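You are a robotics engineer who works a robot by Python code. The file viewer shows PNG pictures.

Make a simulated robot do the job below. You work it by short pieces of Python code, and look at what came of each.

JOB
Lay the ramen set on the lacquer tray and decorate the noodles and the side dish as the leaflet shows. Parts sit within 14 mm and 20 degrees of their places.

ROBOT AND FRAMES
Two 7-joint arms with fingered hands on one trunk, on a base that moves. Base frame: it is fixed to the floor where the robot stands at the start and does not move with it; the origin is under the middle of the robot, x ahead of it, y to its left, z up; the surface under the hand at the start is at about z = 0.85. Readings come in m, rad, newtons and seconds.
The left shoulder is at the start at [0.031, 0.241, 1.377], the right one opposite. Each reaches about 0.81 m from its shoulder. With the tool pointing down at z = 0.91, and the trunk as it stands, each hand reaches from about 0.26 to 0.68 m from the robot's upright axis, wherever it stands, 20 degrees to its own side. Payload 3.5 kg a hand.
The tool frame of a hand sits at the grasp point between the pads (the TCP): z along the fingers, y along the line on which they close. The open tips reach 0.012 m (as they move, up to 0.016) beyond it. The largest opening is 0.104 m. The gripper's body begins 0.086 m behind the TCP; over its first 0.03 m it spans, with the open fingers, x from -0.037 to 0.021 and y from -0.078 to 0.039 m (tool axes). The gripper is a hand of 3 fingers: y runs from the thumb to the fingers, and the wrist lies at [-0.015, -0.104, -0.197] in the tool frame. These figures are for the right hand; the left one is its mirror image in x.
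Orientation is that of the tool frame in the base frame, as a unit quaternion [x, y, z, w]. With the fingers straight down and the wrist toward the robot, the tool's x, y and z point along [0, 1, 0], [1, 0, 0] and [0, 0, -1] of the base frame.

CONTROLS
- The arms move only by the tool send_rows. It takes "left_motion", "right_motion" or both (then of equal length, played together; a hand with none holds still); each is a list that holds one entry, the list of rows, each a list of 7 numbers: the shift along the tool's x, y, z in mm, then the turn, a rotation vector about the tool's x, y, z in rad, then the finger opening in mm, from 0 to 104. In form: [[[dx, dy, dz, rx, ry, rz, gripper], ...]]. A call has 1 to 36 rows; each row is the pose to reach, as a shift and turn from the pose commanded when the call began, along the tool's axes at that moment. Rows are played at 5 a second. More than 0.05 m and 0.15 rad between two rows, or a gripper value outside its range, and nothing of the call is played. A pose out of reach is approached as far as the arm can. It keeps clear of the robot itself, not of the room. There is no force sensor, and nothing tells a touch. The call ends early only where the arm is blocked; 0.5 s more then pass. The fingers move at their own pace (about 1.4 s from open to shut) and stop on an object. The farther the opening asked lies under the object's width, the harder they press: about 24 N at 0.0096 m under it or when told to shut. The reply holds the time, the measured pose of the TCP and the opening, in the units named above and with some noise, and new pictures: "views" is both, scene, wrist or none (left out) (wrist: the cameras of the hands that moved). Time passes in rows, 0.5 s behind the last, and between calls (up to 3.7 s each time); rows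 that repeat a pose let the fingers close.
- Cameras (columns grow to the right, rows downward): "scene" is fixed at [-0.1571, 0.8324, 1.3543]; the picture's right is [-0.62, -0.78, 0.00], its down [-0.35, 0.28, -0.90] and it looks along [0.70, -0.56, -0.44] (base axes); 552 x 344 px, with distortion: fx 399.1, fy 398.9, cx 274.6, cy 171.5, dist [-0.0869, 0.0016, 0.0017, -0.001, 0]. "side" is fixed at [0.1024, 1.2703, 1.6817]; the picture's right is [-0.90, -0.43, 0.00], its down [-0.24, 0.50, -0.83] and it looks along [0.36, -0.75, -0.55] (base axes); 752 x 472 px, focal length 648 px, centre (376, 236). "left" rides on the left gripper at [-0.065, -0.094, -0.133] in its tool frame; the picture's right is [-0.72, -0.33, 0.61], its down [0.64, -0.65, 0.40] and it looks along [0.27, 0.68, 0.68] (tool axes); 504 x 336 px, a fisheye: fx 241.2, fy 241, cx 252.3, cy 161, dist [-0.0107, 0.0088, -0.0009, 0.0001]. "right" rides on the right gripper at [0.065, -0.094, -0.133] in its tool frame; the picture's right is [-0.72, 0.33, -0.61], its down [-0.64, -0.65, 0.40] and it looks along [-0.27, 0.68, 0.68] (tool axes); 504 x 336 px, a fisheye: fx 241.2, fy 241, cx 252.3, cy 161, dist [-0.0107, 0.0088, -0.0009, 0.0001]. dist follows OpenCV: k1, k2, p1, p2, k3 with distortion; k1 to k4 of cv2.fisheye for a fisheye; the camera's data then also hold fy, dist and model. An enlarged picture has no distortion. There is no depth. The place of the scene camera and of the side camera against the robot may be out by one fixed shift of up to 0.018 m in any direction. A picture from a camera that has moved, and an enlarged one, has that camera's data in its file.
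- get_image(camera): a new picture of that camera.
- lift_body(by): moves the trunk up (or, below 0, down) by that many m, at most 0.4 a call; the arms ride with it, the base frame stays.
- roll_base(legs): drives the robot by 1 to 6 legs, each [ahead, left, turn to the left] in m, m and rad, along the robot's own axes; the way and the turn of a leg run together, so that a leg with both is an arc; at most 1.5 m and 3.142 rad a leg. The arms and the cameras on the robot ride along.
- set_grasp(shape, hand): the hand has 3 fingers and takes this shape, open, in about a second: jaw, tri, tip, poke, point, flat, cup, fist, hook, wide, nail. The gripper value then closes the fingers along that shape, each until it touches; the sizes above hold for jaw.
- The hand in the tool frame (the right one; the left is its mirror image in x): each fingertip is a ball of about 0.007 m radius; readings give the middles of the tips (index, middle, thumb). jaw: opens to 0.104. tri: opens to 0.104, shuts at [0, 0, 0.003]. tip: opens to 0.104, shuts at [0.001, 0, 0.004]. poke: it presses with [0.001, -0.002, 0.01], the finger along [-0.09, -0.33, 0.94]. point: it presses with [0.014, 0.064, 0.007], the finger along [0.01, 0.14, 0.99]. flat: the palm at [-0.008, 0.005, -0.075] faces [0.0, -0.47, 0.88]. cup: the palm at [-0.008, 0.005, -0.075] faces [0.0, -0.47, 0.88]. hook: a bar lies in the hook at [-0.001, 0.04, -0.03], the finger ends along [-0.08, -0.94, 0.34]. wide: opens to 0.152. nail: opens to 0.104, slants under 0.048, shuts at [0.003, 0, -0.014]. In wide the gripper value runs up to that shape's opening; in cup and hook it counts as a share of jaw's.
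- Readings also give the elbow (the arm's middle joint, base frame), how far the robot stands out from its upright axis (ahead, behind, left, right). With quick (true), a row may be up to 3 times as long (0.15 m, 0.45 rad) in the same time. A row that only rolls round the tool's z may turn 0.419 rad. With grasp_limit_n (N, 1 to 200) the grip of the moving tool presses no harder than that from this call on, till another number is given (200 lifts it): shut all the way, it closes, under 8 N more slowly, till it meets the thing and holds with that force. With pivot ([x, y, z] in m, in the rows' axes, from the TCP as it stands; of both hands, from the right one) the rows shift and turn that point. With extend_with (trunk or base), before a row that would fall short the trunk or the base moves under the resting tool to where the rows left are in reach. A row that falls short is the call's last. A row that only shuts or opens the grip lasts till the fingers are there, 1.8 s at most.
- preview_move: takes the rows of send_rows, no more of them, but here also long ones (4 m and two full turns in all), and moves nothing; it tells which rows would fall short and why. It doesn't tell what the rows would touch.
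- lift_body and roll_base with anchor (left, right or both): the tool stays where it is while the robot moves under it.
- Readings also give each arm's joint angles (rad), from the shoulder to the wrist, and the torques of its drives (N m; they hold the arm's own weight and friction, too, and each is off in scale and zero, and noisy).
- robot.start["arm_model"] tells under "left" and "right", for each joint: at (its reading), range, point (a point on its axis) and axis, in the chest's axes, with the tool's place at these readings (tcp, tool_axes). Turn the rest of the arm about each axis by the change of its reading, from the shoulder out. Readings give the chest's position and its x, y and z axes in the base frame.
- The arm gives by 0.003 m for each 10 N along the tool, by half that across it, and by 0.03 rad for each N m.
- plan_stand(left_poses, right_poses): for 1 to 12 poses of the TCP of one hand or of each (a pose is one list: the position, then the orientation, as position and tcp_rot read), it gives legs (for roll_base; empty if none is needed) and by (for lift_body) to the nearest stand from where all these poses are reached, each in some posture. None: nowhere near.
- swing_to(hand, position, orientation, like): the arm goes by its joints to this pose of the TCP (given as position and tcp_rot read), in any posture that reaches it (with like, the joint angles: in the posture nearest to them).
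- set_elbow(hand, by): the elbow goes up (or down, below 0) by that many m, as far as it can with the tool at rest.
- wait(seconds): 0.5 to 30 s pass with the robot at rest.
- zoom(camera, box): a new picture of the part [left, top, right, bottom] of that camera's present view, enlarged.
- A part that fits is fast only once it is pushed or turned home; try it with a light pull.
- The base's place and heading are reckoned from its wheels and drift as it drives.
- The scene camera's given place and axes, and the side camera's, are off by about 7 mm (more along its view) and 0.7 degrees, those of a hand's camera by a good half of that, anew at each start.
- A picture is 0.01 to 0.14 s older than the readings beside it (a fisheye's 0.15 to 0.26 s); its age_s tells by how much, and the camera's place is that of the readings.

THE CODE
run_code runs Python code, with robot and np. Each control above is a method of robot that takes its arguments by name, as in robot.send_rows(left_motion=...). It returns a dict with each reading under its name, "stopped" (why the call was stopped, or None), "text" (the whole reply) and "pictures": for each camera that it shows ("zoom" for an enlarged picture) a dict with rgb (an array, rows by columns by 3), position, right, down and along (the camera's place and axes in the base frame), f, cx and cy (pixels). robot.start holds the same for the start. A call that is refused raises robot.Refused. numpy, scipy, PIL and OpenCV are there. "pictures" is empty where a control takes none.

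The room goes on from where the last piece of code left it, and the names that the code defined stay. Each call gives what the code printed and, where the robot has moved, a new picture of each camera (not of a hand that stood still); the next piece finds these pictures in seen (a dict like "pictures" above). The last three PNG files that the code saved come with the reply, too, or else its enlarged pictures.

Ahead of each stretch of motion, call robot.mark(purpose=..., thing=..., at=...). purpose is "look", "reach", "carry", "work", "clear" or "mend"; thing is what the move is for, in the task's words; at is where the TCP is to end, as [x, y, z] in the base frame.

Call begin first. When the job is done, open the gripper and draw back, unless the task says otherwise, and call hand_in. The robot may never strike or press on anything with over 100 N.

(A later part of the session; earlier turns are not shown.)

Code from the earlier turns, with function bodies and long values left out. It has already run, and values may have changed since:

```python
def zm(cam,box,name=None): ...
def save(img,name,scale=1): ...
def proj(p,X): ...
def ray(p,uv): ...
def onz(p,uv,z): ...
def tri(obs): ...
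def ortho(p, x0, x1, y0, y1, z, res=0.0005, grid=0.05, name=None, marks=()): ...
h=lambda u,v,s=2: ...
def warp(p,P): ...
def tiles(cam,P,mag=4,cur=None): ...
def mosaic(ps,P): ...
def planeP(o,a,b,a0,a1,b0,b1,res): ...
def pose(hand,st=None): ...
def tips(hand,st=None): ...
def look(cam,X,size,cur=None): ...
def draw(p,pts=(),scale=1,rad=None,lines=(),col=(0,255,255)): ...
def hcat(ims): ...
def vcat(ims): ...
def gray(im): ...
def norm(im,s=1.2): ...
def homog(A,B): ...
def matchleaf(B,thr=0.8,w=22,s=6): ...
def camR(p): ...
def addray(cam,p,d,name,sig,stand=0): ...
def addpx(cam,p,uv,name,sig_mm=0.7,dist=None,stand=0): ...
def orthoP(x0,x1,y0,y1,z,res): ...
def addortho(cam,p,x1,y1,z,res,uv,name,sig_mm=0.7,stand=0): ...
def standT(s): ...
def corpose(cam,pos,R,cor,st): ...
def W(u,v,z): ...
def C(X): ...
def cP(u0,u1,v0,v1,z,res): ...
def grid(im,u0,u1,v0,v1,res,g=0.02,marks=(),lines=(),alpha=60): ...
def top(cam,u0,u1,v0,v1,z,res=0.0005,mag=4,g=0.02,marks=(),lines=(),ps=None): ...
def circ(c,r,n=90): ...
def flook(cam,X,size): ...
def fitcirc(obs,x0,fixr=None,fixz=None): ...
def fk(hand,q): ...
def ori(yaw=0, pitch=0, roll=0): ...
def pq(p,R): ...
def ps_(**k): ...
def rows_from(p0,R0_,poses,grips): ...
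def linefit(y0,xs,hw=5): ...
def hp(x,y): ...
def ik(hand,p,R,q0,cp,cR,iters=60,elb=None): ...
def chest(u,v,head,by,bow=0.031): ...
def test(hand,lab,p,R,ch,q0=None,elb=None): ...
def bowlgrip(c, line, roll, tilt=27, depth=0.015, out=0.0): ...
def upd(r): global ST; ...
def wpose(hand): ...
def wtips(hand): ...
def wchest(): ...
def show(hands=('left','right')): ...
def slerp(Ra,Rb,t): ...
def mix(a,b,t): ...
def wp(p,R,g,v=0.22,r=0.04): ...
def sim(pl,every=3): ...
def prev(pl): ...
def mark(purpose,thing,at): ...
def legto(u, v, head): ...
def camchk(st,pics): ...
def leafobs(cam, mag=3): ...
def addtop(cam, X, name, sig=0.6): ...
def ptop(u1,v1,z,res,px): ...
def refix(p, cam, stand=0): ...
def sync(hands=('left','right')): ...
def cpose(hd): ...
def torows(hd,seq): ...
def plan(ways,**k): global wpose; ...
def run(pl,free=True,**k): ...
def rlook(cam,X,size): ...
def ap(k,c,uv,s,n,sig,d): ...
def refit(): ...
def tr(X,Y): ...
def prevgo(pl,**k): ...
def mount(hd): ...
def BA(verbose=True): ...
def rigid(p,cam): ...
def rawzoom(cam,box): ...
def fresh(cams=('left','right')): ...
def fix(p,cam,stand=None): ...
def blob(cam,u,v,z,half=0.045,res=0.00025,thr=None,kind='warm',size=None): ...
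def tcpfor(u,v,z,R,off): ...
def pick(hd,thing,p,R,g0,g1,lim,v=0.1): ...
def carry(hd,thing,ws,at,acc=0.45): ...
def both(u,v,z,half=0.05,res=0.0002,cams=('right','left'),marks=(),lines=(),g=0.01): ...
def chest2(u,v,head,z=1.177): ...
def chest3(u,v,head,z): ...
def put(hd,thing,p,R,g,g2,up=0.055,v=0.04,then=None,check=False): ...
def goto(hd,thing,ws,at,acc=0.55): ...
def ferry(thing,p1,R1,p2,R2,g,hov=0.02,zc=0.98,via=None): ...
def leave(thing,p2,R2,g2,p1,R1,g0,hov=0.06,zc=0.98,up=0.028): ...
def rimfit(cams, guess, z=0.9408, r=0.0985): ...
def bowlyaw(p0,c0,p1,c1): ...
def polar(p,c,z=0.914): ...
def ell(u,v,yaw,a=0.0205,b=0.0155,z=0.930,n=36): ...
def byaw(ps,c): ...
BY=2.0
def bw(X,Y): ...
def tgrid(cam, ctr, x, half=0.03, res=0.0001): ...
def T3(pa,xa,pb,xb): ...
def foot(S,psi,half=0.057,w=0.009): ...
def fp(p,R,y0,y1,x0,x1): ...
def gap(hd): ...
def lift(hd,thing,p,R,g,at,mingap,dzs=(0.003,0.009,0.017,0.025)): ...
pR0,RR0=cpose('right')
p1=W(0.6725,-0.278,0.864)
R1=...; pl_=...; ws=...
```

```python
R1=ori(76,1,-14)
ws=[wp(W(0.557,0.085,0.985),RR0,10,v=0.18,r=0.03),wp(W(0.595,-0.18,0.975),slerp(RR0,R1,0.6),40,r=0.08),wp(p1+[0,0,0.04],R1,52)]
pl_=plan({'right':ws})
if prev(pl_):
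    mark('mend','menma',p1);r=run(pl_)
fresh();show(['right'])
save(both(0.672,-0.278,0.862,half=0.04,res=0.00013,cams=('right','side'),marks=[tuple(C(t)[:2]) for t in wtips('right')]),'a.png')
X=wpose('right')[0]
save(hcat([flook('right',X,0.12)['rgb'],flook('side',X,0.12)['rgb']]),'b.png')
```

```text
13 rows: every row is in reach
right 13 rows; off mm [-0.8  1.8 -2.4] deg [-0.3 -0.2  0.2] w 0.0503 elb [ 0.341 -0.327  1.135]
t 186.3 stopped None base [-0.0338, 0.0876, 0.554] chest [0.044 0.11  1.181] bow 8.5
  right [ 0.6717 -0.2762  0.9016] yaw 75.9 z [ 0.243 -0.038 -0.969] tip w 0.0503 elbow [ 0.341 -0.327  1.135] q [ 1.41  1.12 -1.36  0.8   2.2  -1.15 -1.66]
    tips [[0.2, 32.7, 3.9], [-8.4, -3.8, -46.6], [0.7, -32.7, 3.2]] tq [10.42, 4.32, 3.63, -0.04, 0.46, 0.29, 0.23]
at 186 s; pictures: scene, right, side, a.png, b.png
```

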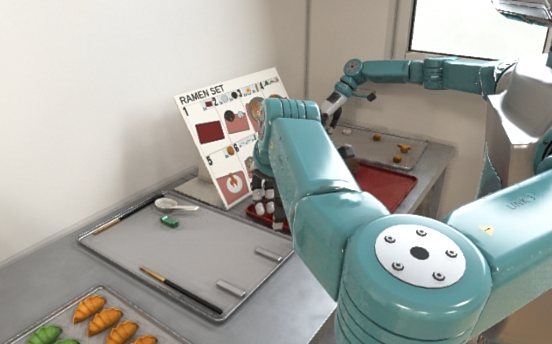

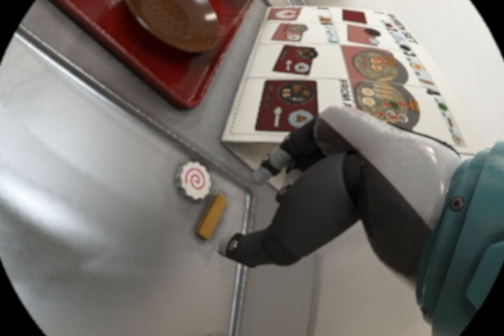

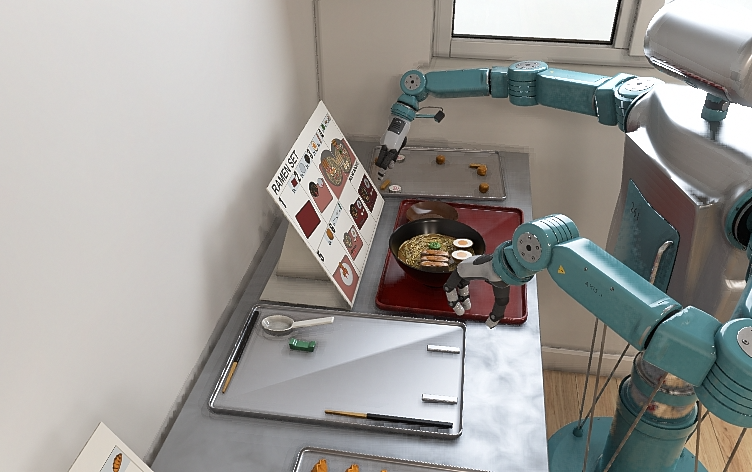

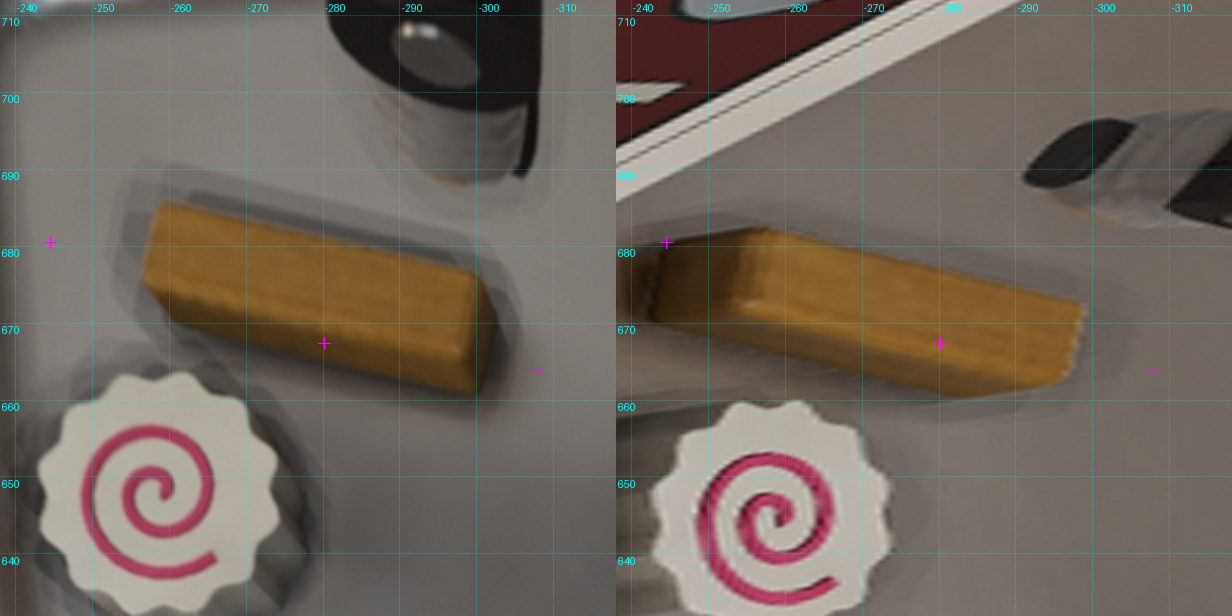

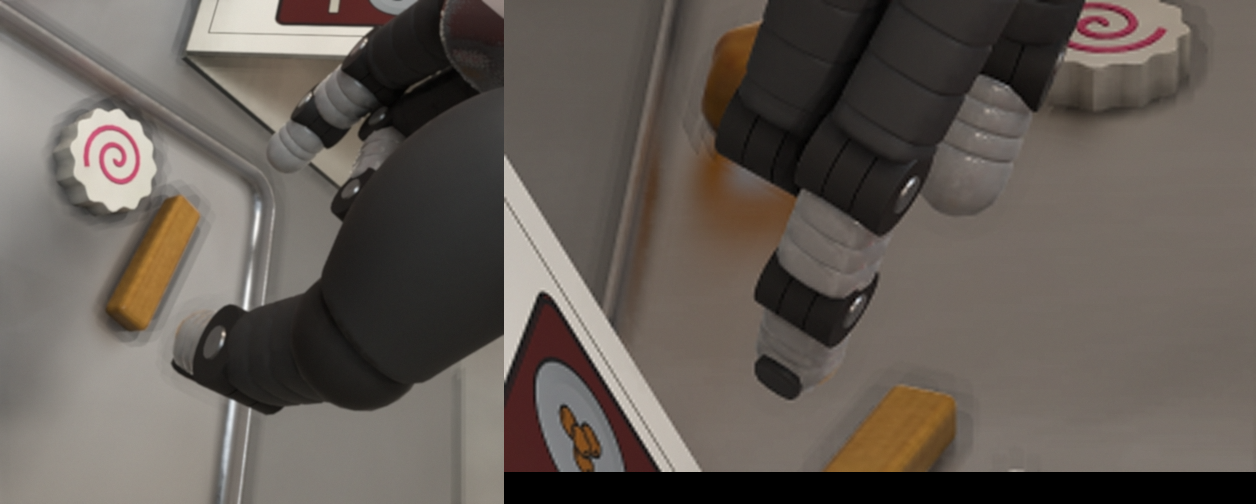

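```python
tp=np.array(wtips('right'))[[0,2]];print(np.round(C(tp),4))
a=flook('side',tp.mean(0)+[0,0,-0.015],0.085);b=flook('right',tp.mean(0)+[0,0,-0.015],0.1)
down=np.array([t+[0,0,-k*0.005] for t in tp for k in range(0,8)])
save(hcat([draw(a,down,2,3),draw(b,down,2,3)]),'a.png')
```

```text
[[ 0.6805 -0.2446  0.8985]
 [ 0.6639 -0.3079  0.8976]]
at 186 s; pictures: none, as the robot has not moved
```

View a.png

```text
The path a.png is not an absolute path, it should start with `/`. Maybe you meant /a.png?
```

```python
save(hcat([draw(a,down,1,3),draw(b,down,1,3)]),'c.png')
```

```text
at 186 s; pictures: c.png
```

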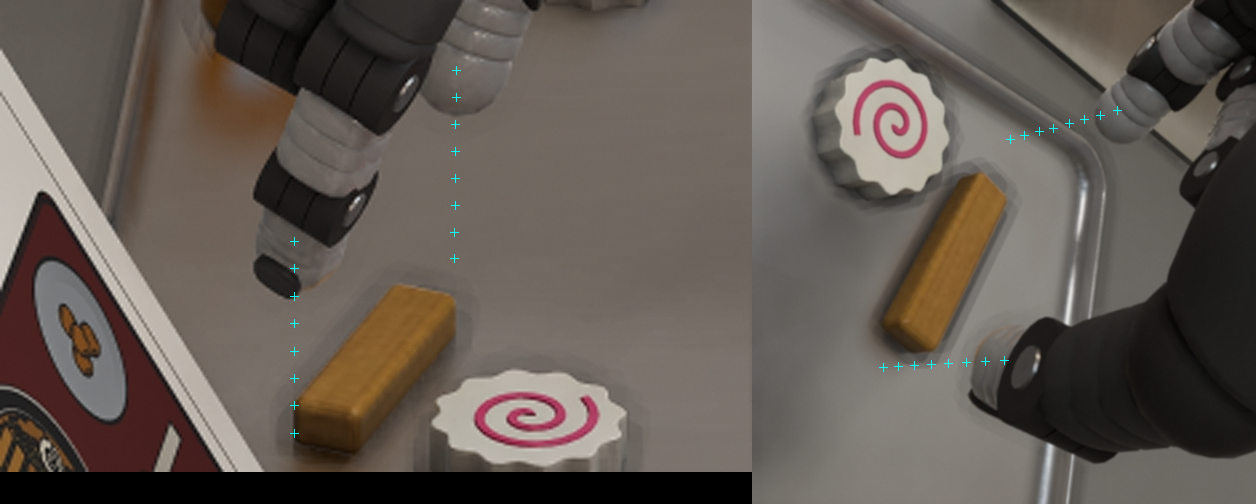

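```python
def ballpose(u,v,z,R,b=(0.0004,0,0.0035)): return W(u,v,z)-R@np.array(b)
def offnow(hd): return wpose(hd)[0]-cpose(hd)[0]
R1=ori(77,0.5,-14);o_=offnow('right');print(np.round(C(o_)*1e3,1))
p1=ballpose(0.674,-0.2775,0.8598,R1)-0.7*o_
mark('mend','menma',p1)
pl_=plan({'right':[wp(p1+[0,0,0.016],R1,49,v=0.08,r=0.008),wp(p1,R1,49,v=0.04)]},acc=0.3);pl_['right']+=[(p1,R1,0.0)]
r=run(pl_,free=False,grasp_limit_n=8);show(['right']);fresh(['right'])
print(np.round(C(np.array(wtips('right'))),4))
X=wpose('right')[0]
save(hcat([flook('right',X,0.085)['rgb'],flook('side',X,0.085)['rgb']]),'b.png')
```

```text
[-0.6  1.4 -1.8]
right 6 rows; off mm [-0.4 -0.1  1.3] deg [ 0.1 -0.3  0.3] w 0.0376 elb [ 0.352 -0.308  1.12 ]
t 188.3 stopped None base [-0.0337, 0.0876, 0.556] chest [0.044 0.11  1.181] bow 8.5
  right [ 0.6736 -0.2785  0.8659] yaw 76.7 z [ 0.242 -0.048 -0.969] tip w 0.0376 elbow [ 0.352 -0.308  1.12 ] q [ 1.34  1.03 -1.33  0.66  2.22 -1.15 -1.78]
    tips [[0.5, 26.0, 5.6], [-8.4, -3.8, -46.6], [-0.6, -29.4, 2.5]] tq [8.41, 3.19, 2.55, -0.48, 0.25, 0.03, 0.18]
[[ 0.6804 -0.2534  0.8606]
 [ 0.6693 -0.2819  0.9131]
 [ 0.668  -0.3074  0.8634]]
at 188 s; pictures: scene, right, side, b.png
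```

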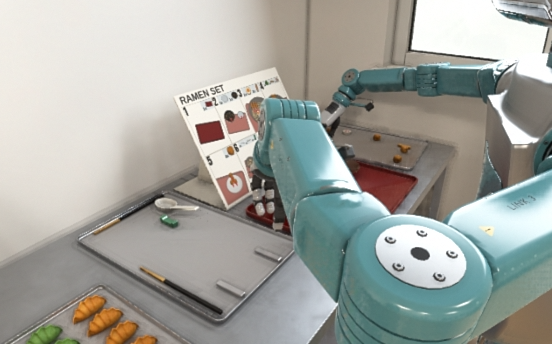

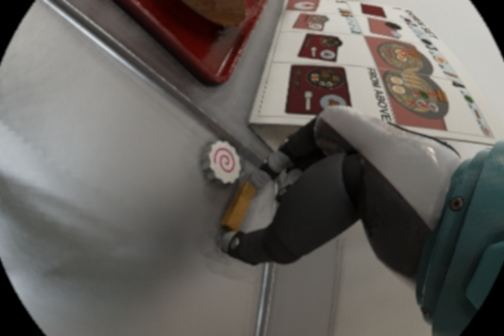

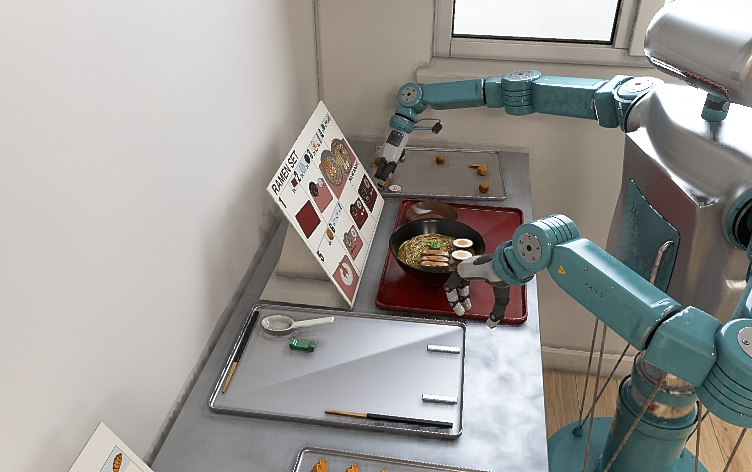

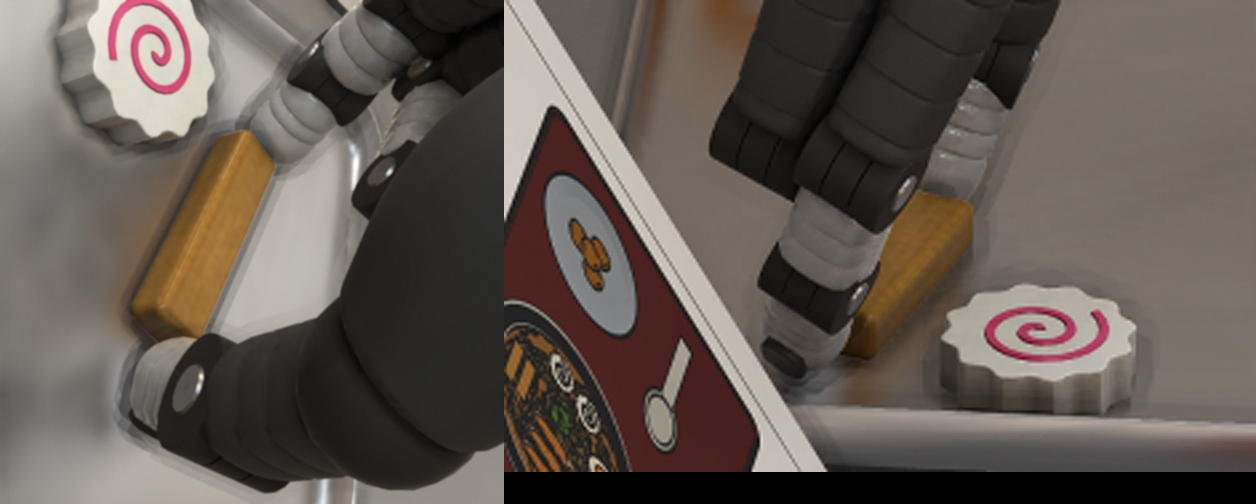

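```python
pc_,Rc_=cpose('right');ib=pc_+Rc_@np.array([0.0005,0.026,0.005])
R1=ori(77,3.3,-14);p1=ib-R1@np.array([0.0005,0.026,0.005])+[0,0,-0.0008]
r=run({'right':[mix((pc_,Rc_,0.0),(p1,R1,0.0),0.5),(p1,R1,0.0)]},free=False,grasp_limit_n=3);show(['right']);fresh(['right'])
print(np.round(C(np.array(wtips('right'))),4))
X=wpose('right')[0]
save(hcat([flook('right',X,0.085)['rgb'],flook('side',X,0.085)['rgb']]),'b.png')
```

```text
right 2 rows; off mm [-0.1 -0.6  5.6] deg [ 0.5 -0.2 -0. ] w 0.039 elb [ 0.355 -0.308  1.114]
t 189.2 stopped None base [-0.0338, 0.0875, 0.554] chest [0.042 0.11  1.18 ] bow 8.5
  right [ 0.6738 -0.2792  0.8681] yaw 76.9 z [ 0.25  -0.01  -0.968] tip w 0.039 elbow [ 0.355 -0.308  1.114] q [ 1.32  1.02 -1.3   0.6   2.26 -1.19 -1.82]
    tips [[0.4, 24.4, 4.2], [-8.8, -4.1, -53.1], [-0.6, -29.4, 2.5]] tq [7.03, 1.85, 1.22, -0.44, -0.06, 0.33, 0.12]
[[ 0.68   -0.2554  0.8651]
 [ 0.6679 -0.2847  0.9215]
 [ 0.6683 -0.308   0.8644]]
at 189 s; pictures: scene, side, b.png
```

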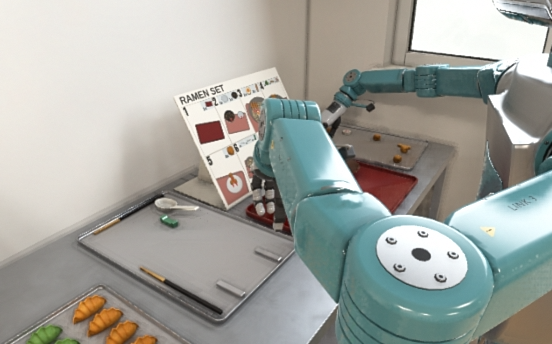

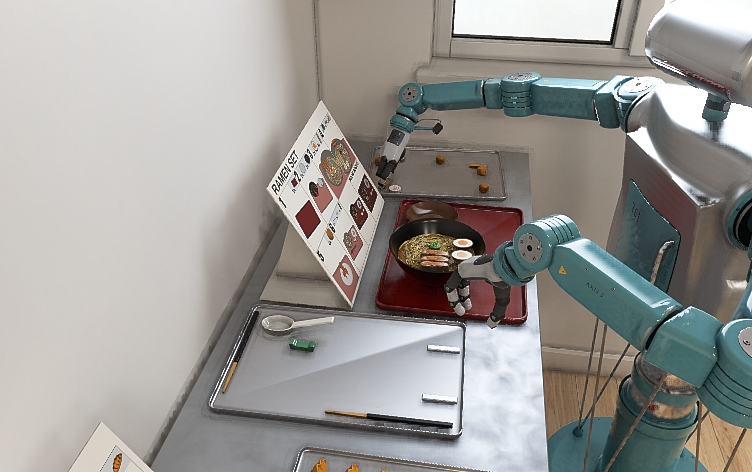

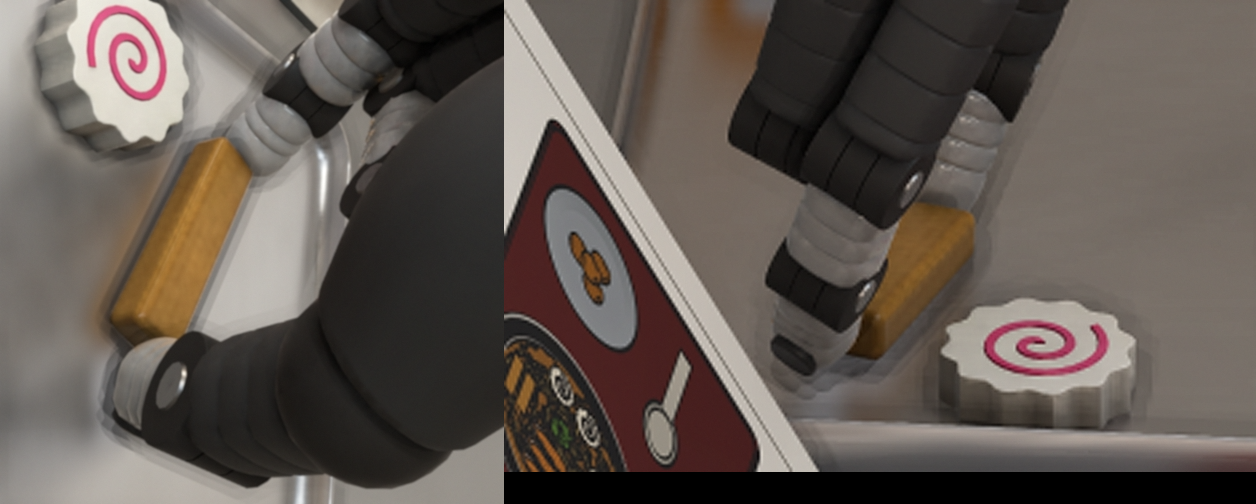

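```python
R0_=R1;R1=ori(77,1.0,-14)
T=bw(0,62.5);R2=ori(90+BY,1.0,-14);p2=ballpose(T[0],T[1],0.9205,R2,(0,-0.0025,0.0035))
mark('carry','menma',p2)
rows=[(p1+[0,0,dz],slerp(R0_,R1,s),0.0) for dz,s in ((0.003,0.6),(0.007,1),(0.012,1),(0.017,1))]
r=run({'right':rows},free=False);show(['right']);fresh(['right'])
X=wpose('right')[0];MZ=flook('right',X,0.085)
save(hcat([MZ['rgb'],flook('side',X,0.085)['rgb']]),'b.png')
```

```text
right 4 rows; off mm [-0.1  1.1 -1.2] deg [-0.1 -0.3  0.2] w 0.039 elb [ 0.347 -0.315  1.121]
t 190.4 stopped None base [-0.0337, 0.0876, 0.556] chest [0.043 0.11  1.181] bow 8.5
  right [ 0.6738 -0.2774  0.8783] yaw 76.8 z [ 0.245 -0.037 -0.969] tip w 0.039 elbow [ 0.347 -0.315  1.121] q [ 1.35  1.06 -1.32  0.7   2.21 -1.17 -1.75]
    tips [[-0.1, 26.6, 4.2], [-8.8, -4.1, -53.1], [-0.4, -29.7, 2.5]] tq [10.97, 4.1, 3.78, -0.22, 0.52, 0.09, 0.17]
at 190 s; pictures: scene, right, side, b.png
```

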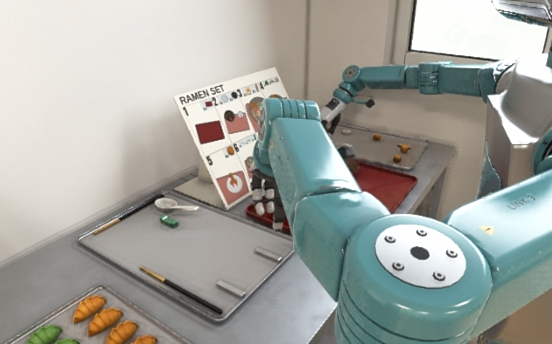

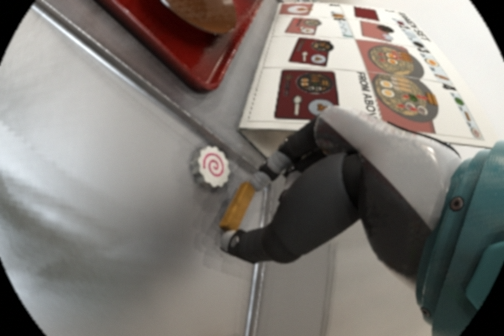

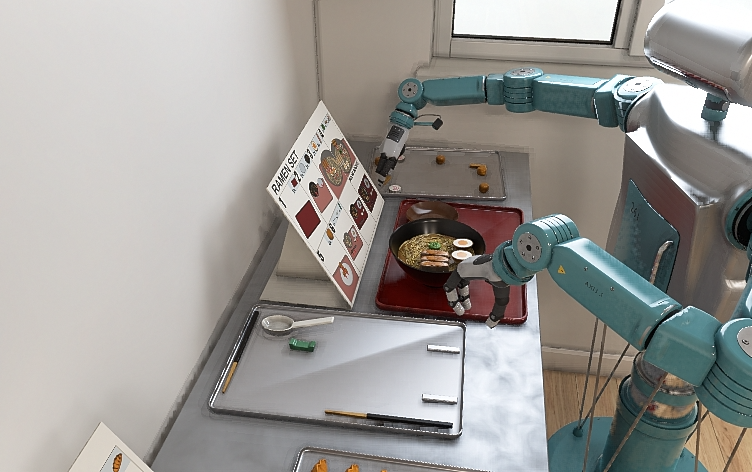

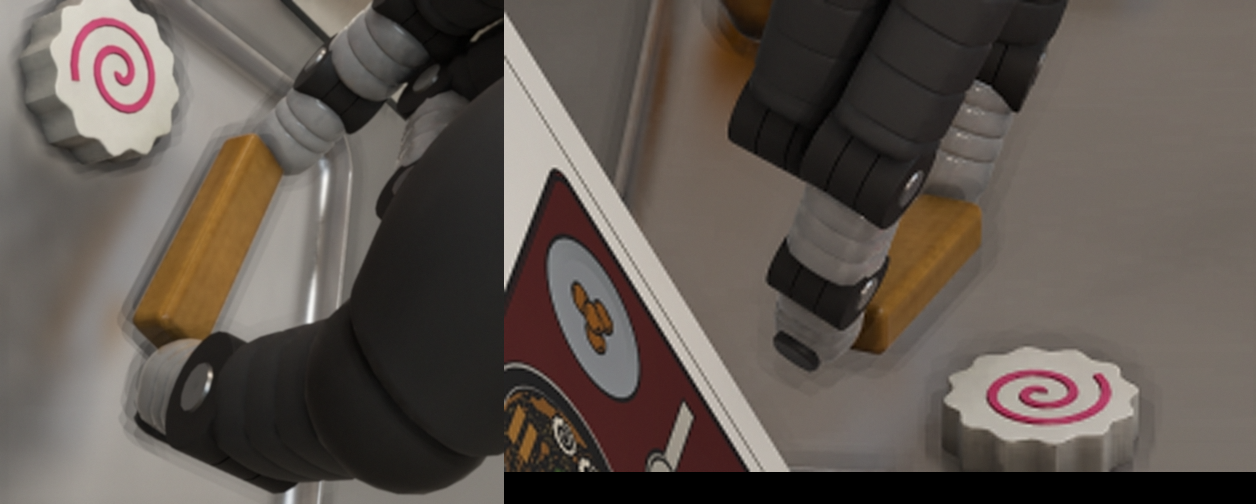

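```python
c2=C(p2);pN=cpose('right')[0]
ws=[wp(W(0.665,-0.275,0.915),R1,0,v=0.12,r=0.02),wp(W(0.595,-0.17,0.965),slerp(R1,R2,0.35),0,r=0.08),wp(W(c2[0]-0.005,c2[1]-0.008,0.975),R2,0,r=0.03),wp(p2+[0,0,0.014],R2,0,v=0.09)]
carry('right','menma',ws,p2,acc=0.4)
show(['right']);fresh();X=wpose('right')[0]
save(hcat([flook('right',X,0.1)['rgb'],flook('side',X,0.1)['rgb'],flook('left',X,0.1)['rgb']]),'b.png')
save(both(C(X)[0],C(X)[1],C(X)[2]-0.003,half=0.035,res=0.00014,cams=('right','side','left')),'a.png')
```

```text
14 rows: every row is in reach
right 14 rows; off mm [ 1.  -1.2  0.1] deg [0.1 0.1 0. ] w 0.039 elb [ 0.399 -0.253  1.144]
t 193.6 stopped None base [-0.0337, 0.0875, 0.554] chest [0.044 0.11  1.182] bow 8.5
  right [0.5711 0.0966 0.938 ] yaw 92.0 z [ 0.239  0.023 -0.971] tip w 0.039 elbow [ 0.399 -0.253  1.144] q [ 1.56  0.81 -1.51  1.67  1.61 -0.85 -0.62]
    tips [[-0.1, 26.6, 4.2], [-8.8, -4.1, -53.1], [-0.4, -29.7, 2.5]] tq [11.89, 0.56, 5.76, 0.24, 0.12, 0.76, 0.12]
at 194 s; pictures: scene, right, side, b.png, a.png
```

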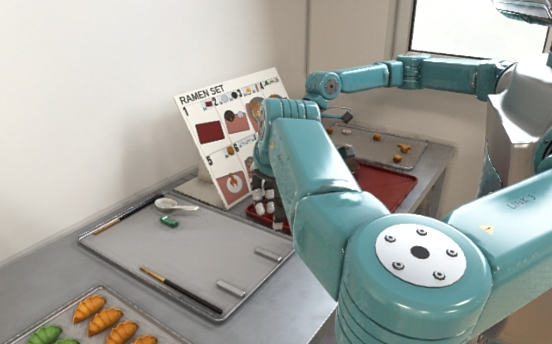

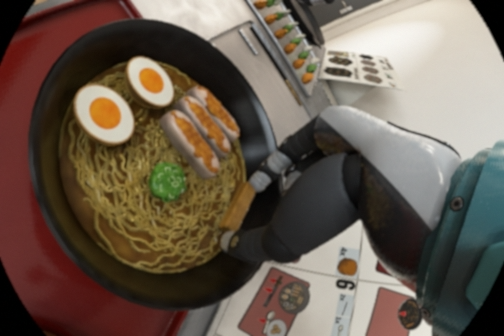

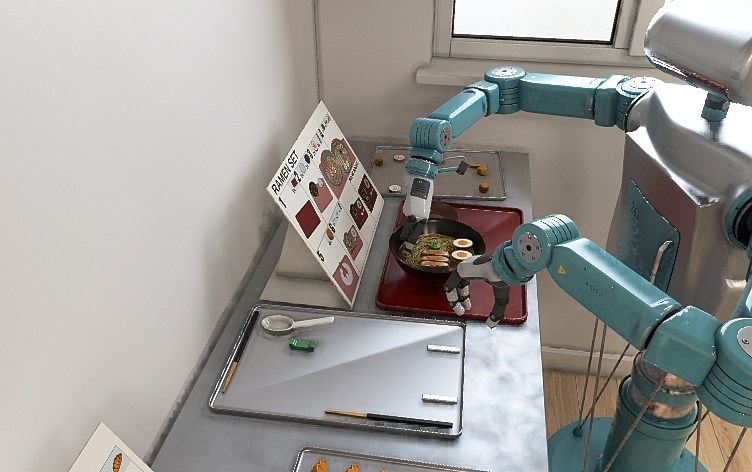

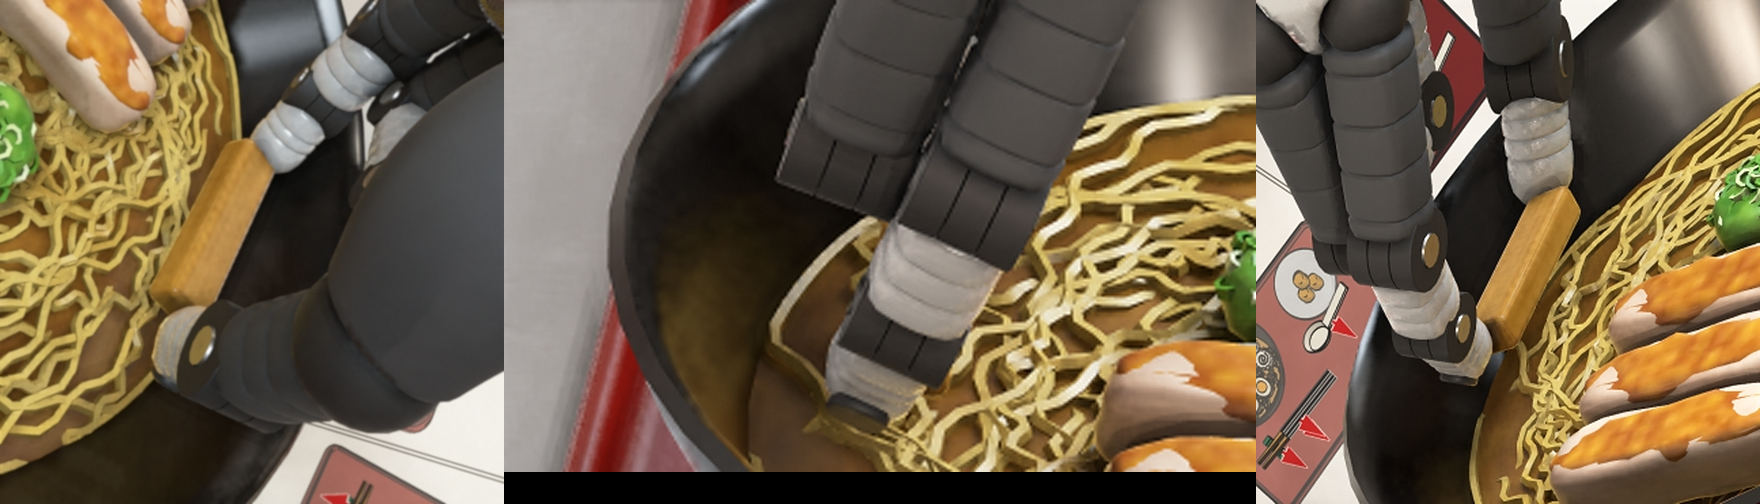

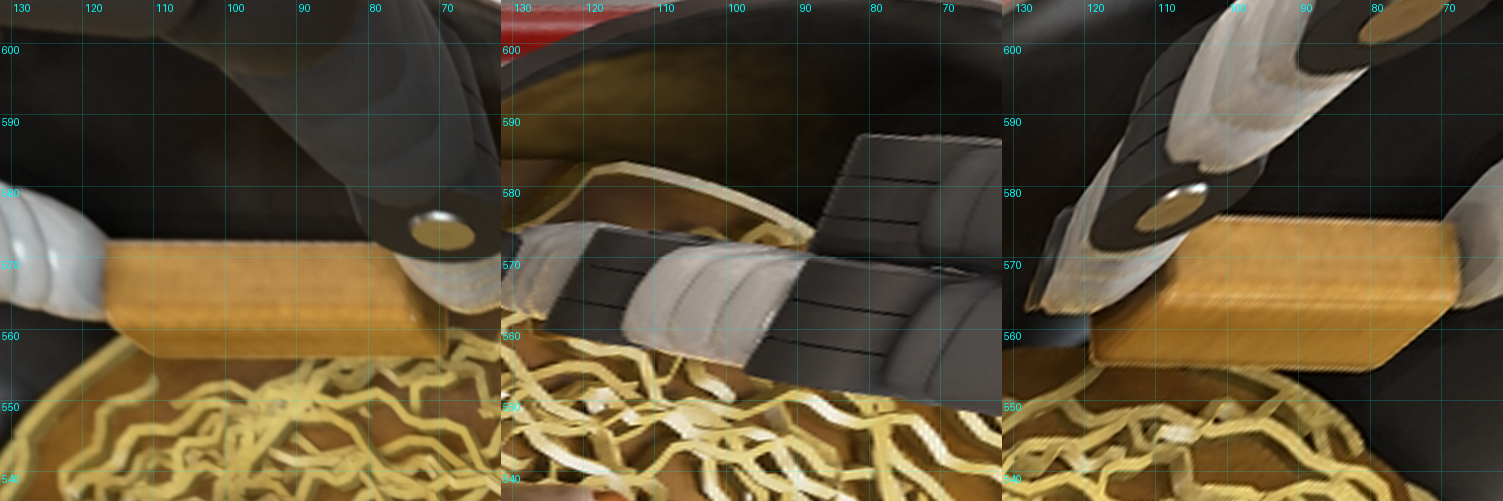

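```python
p2=p2+W(0.002,0.0,-0.0008)
put('right','menma',p2,R2,0,48);show(['right']);fresh()
X=wpose('right')[0]
save(hcat([flook('right',X,0.1)['rgb'],flook('left',X,0.1)['rgb']]),'b.png')
save(both(0.56,0.093,0.92,half=0.04,res=0.00014,cams=('right','left')),'a.png')
```

```text
right 4 rows; off mm [-0.8  2.3  2.1] deg [ 0.1 -0.1 -0.1] w 0.0474 elb [ 0.394 -0.246  1.136]
   tips [[0.5, 29.4, 4.1], [-8.8, -4.1, -53.1], [-1.0, -33.5, 2.5]]
t 195.3 stopped None base [-0.0337, 0.0876, 0.556] chest [0.044 0.11  1.182] bow 8.5
  right [0.5713 0.1    0.9252] yaw 92.1 z [ 0.243  0.023 -0.97 ] tip w 0.0474 elbow [ 0.394 -0.246  1.136] q [ 1.54  0.8  -1.51  1.66  1.6  -0.83 -0.63]
    tips [[0.5, 29.4, 4.1], [-8.8, -4.1, -53.1], [-1.0, -33.5, 2.5]] tq [9.95, 1.04, 4.14, -0.59, 0.02, 0.18, 0.15]
at 195 s; pictures: scene, right, side, b.png, a.png
```

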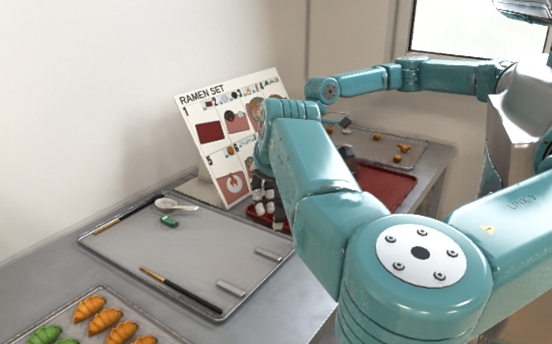

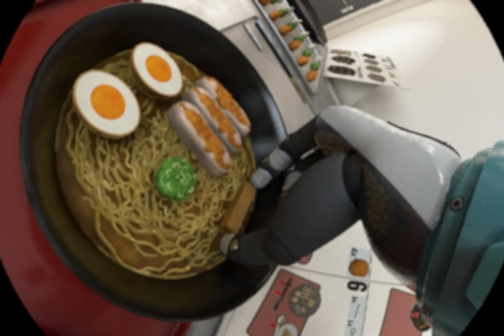

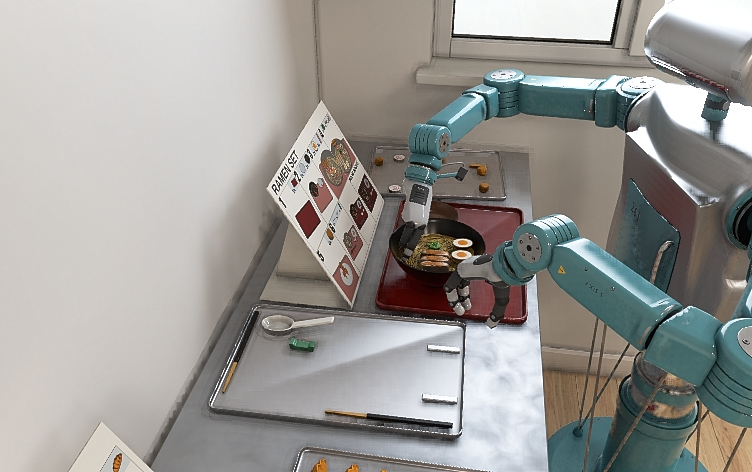

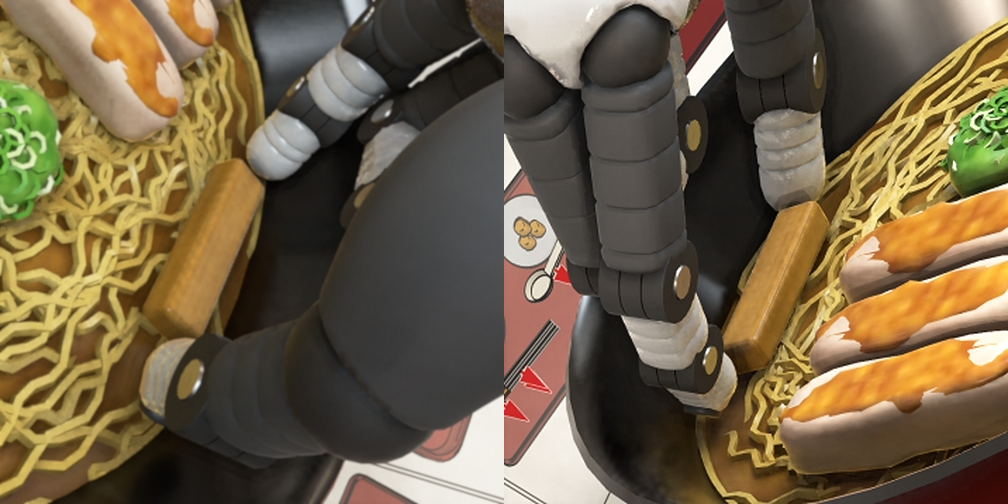

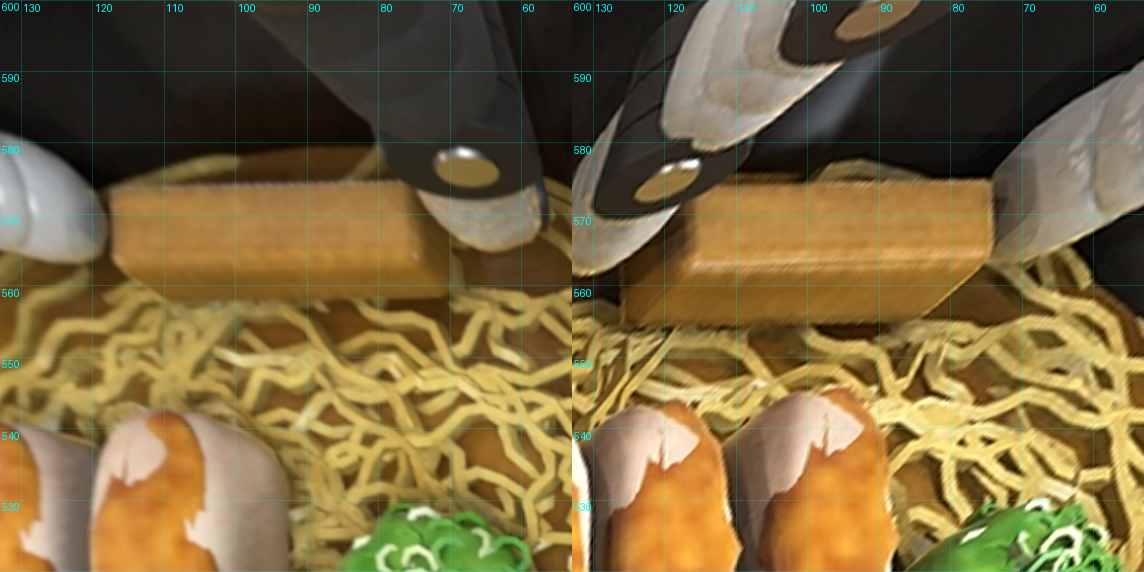

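```python
R1=ori(-2,0.5,0);p1=W(0.437,-0.414,0.865)
mark('clear','menma',p2+[0,0,0.05])
leave('menma',p2,R2,48,p1,R1,50,hov=0.04);show(['right']);fresh()
save(both(0.437,-0.414,0.862,half=0.04,res=0.00013,cams=('right','side')),'a.png')
tp=np.array(wtips('right'))[[0,2]];print(np.round(C(tp),4))
a=flook('side',tp.mean(0)+[0,0,-0.015],0.085);b=flook('right',tp.mean(0)+[0,0,-0.015],0.1)
down=np.array([t+[0,0,-k*0.005] for t in tp for k in range(0,9)])
save(hcat([draw(a,down,1),draw(b,down,1)]),'b.png')
```

```text
16 rows: every row is in reach
right 16 rows; off mm [-2.2  1.8 -0.2] deg [-0.2  0.2 -0. ] w 0.049 elb [ 0.062 -0.413  1.192]
   q [ 1.58  2.14 -1.77  1.94  1.42 -0.59  0.17] tips [[-0.9, 31.7, 4.3], [-8.4, -4.2, -47.0], [-0.6, -33.4, 3.4]]
t 199.0 stopped None base [-0.0337, 0.0876, 0.556] chest [0.044 0.109 1.181] bow 8.6
  right [ 0.4348 -0.4122  0.9048] yaw -2.0 z [ 0.012  0.004 -1.   ] tip w 0.049 elbow [ 0.062 -0.413  1.192] q [ 1.58  2.14 -1.77  1.94  1.42 -0.59  0.17]
    tips [[-0.9, 31.7, 4.3], [-8.4, -4.2, -47.0], [-0.6, -33.4, 3.4]] tq [-1.14, 2.07, 5.72, -0.27, -0.06, 0.63, 0.24]
[[ 0.4665 -0.4142  0.9009]
 [ 0.4014 -0.4117  0.901 ]]
at 199 s; pictures: scene, right, side, a.png, b.png
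```

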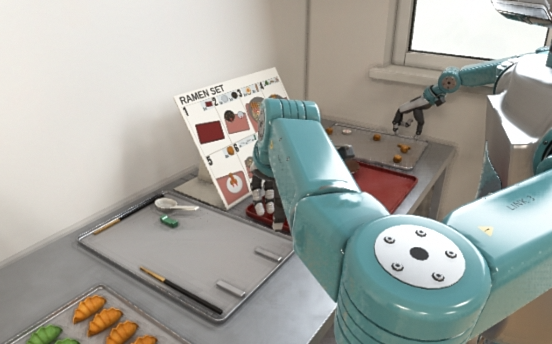

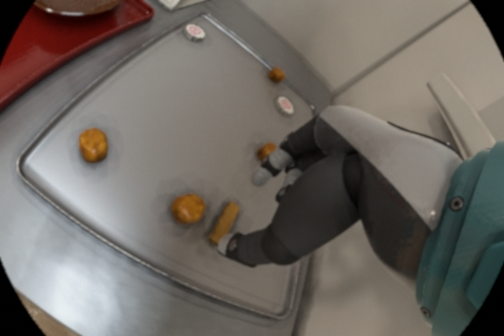

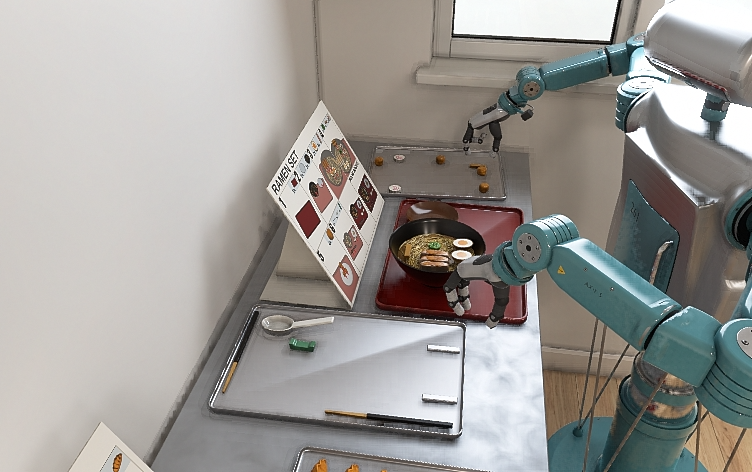

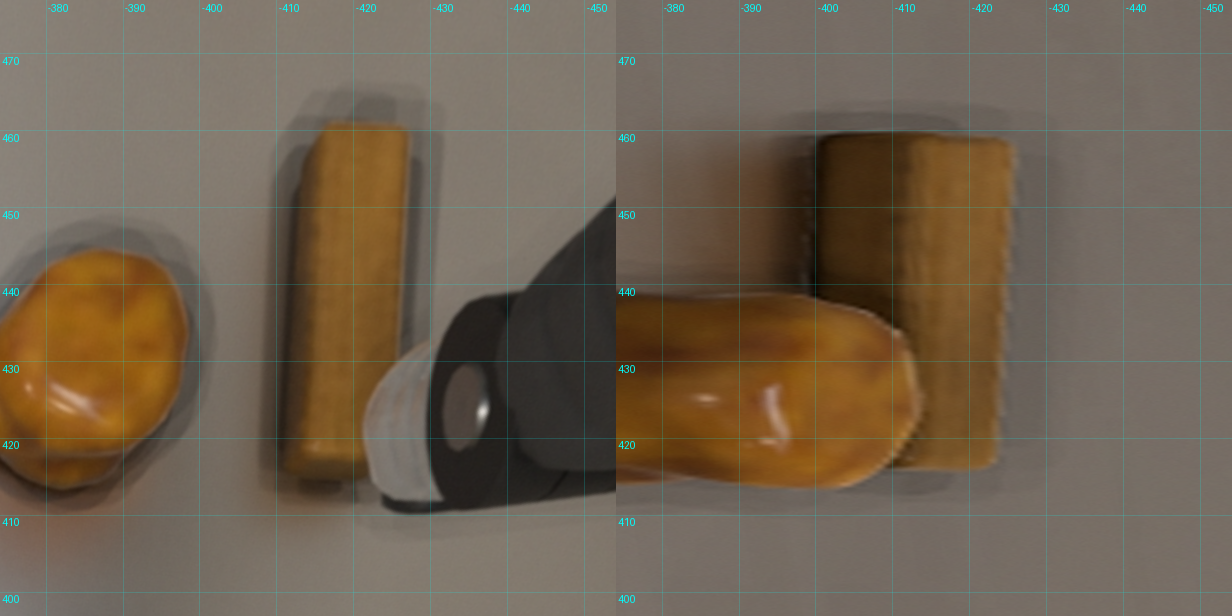

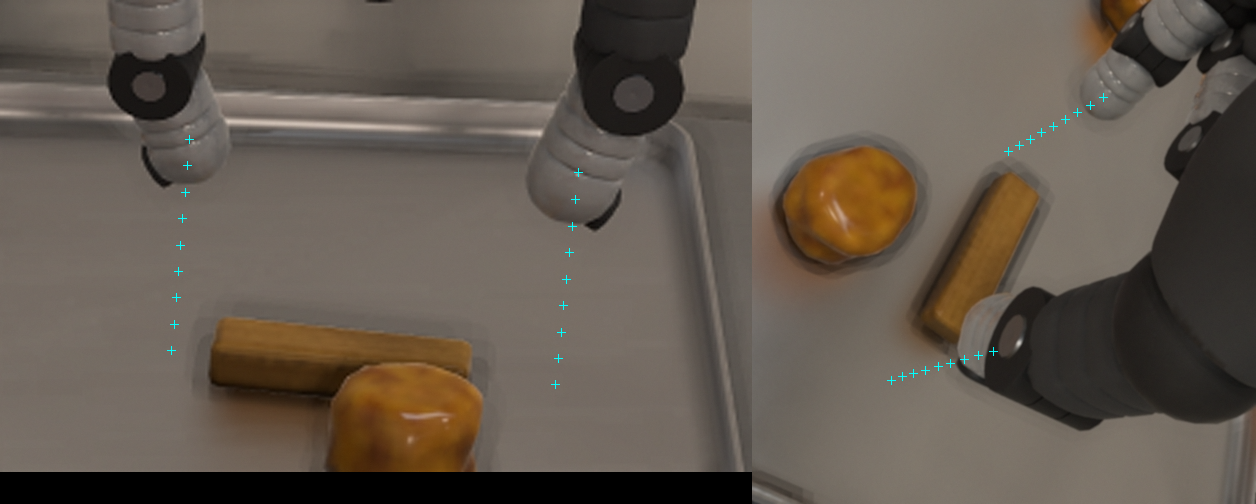

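```python
R1=ori(-3.2,0,0);o_=offnow('right');print(np.round(C(o_)*1e3,1))
p1=ballpose(0.4385,-0.4193,0.8608,R1,(-0.0004,-0.0008,0.0038))-0.5*o_
mark('reach','menma',p1)
pl_=plan({'right':[wp(p1+[0,0,0.018],R1,49,v=0.08,r=0.008),wp(p1,R1,49,v=0.04)]},acc=0.3);pl_['right']+=[(p1,R1,0.0)]
r=run(pl_,free=False,grasp_limit_n=8);show(['right']);fresh(['right'])
print(np.round(C(np.array(wtips('right'))),4))
X=wpose('right')[0]
save(hcat([flook('right',X,0.085)['rgb'],flook('side',X,0.085)['rgb']]),'b.png')
```

```text
[-1.7  1.3 -0.1]
right 6 rows; off mm [-0.8  0.4  2.1] deg [-0.1 -0.2 -0. ] w 0.0391 elb [ 0.085 -0.42   1.186]
t 201.1 stopped None base [-0.0337, 0.0876, 0.556] chest [0.043 0.11  1.181] bow 8.5
  right [ 0.4394 -0.4192  0.8668] yaw -3.2 z [ 0.002 -0.003 -1.   ] tip w 0.0391 elbow [ 0.085 -0.42   1.186] q [ 1.57  2.06 -1.88  1.87  1.34 -0.48  0.25]
    tips [[0.0, 26.6, 4.1], [-8.4, -4.2, -47.0], [0.2, -28.9, 4.6]] tq [-0.58, 1.94, 4.16, -0.65, 0.02, 0.4, 0.16]
[[ 0.4659 -0.4207  0.8628]
 [ 0.4346 -0.4272  0.9138]
 [ 0.4105 -0.4174  0.8621]]
at 201 s; pictures: scene, right, side, b.png
```

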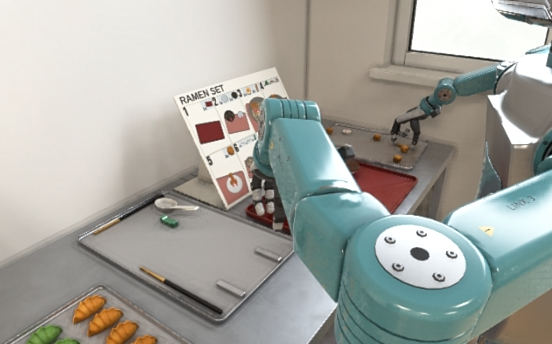

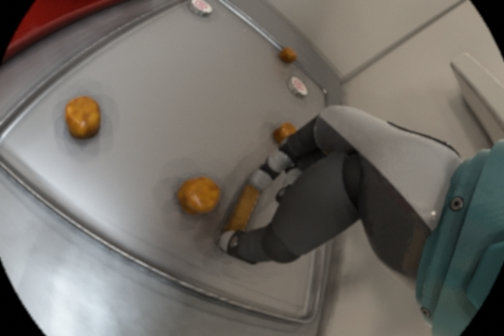

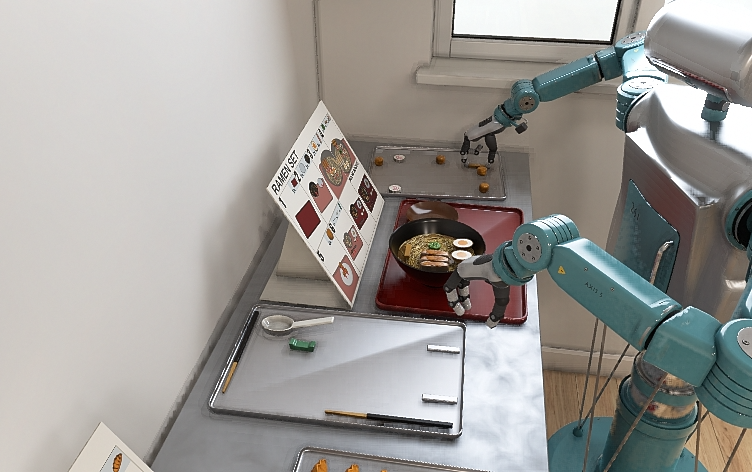

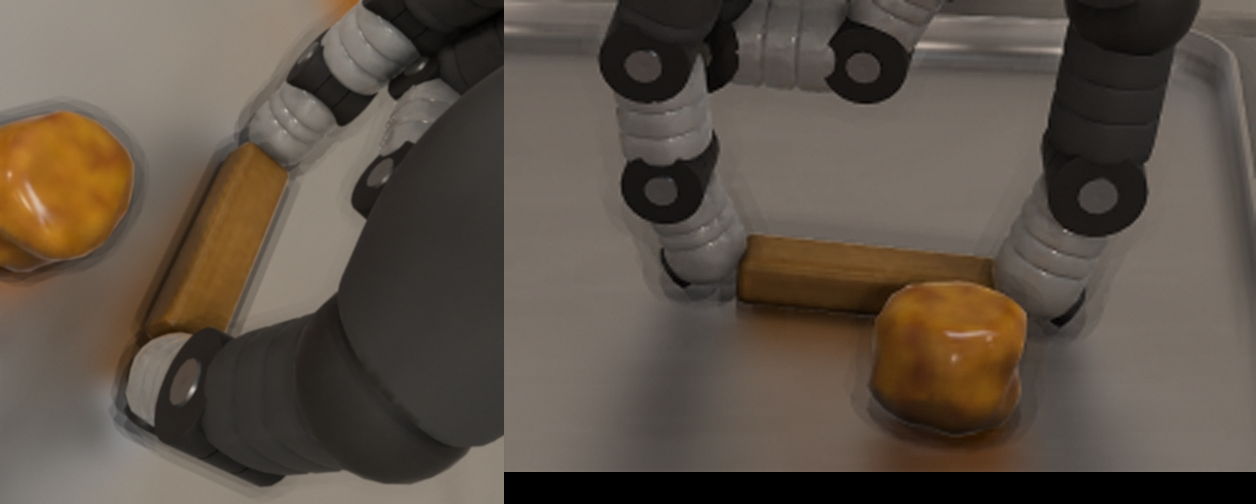

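```python
pc_,Rc_=cpose('right');tb=np.array([0,-0.029,0.0046]);ib=pc_+Rc_@tb
R1=ori(-3.2,-1.6,0);p1=ib-R1@tb
T=bw(0,46.3);R2=ori(90+BY,-1.6,0);p2=ballpose(T[0],T[1],0.9215,R2,(0,-0.0012,0.004))
mark('carry','menma',p2)
rows=[(p1,R1,0.0)]+[(p1+[0,0,dz],R1,0.0) for dz in (0.001,0.004,0.009,0.014)]
r=run({'right':rows},free=False,grasp_limit_n=3);show(['right']);fresh(['right'])
X=wpose('right')[0]
save(hcat([flook('right',X,0.085)['rgb'],flook('side',X,0.085)['rgb']]),'b.png')
```

```text
right 5 rows; off mm [ 0.7  0.5 -0.8] deg [-0.3 -0.  -0. ] w 0.04 elb [ 0.084 -0.419  1.186]
t 202.6 stopped None base [-0.0337, 0.0876, 0.556] chest [0.043 0.11  1.185] bow 8.3
  right [ 0.4409 -0.4192  0.8771] yaw -3.2 z [-0.023  0.001 -1.   ] tip w 0.04 elbow [ 0.084 -0.419  1.186] q [ 1.61  2.06 -1.87  1.86  1.37 -0.56  0.22]
    tips [[-0.3, 26.1, 3.6], [-9.4, -4.0, -53.7], [0.3, -28.4, 3.4]] tq [-0.35, 1.45, 5.68, -0.25, -0.01, 0.68, 0.23]
at 203 s; pictures: scene, right, side, b.png
```

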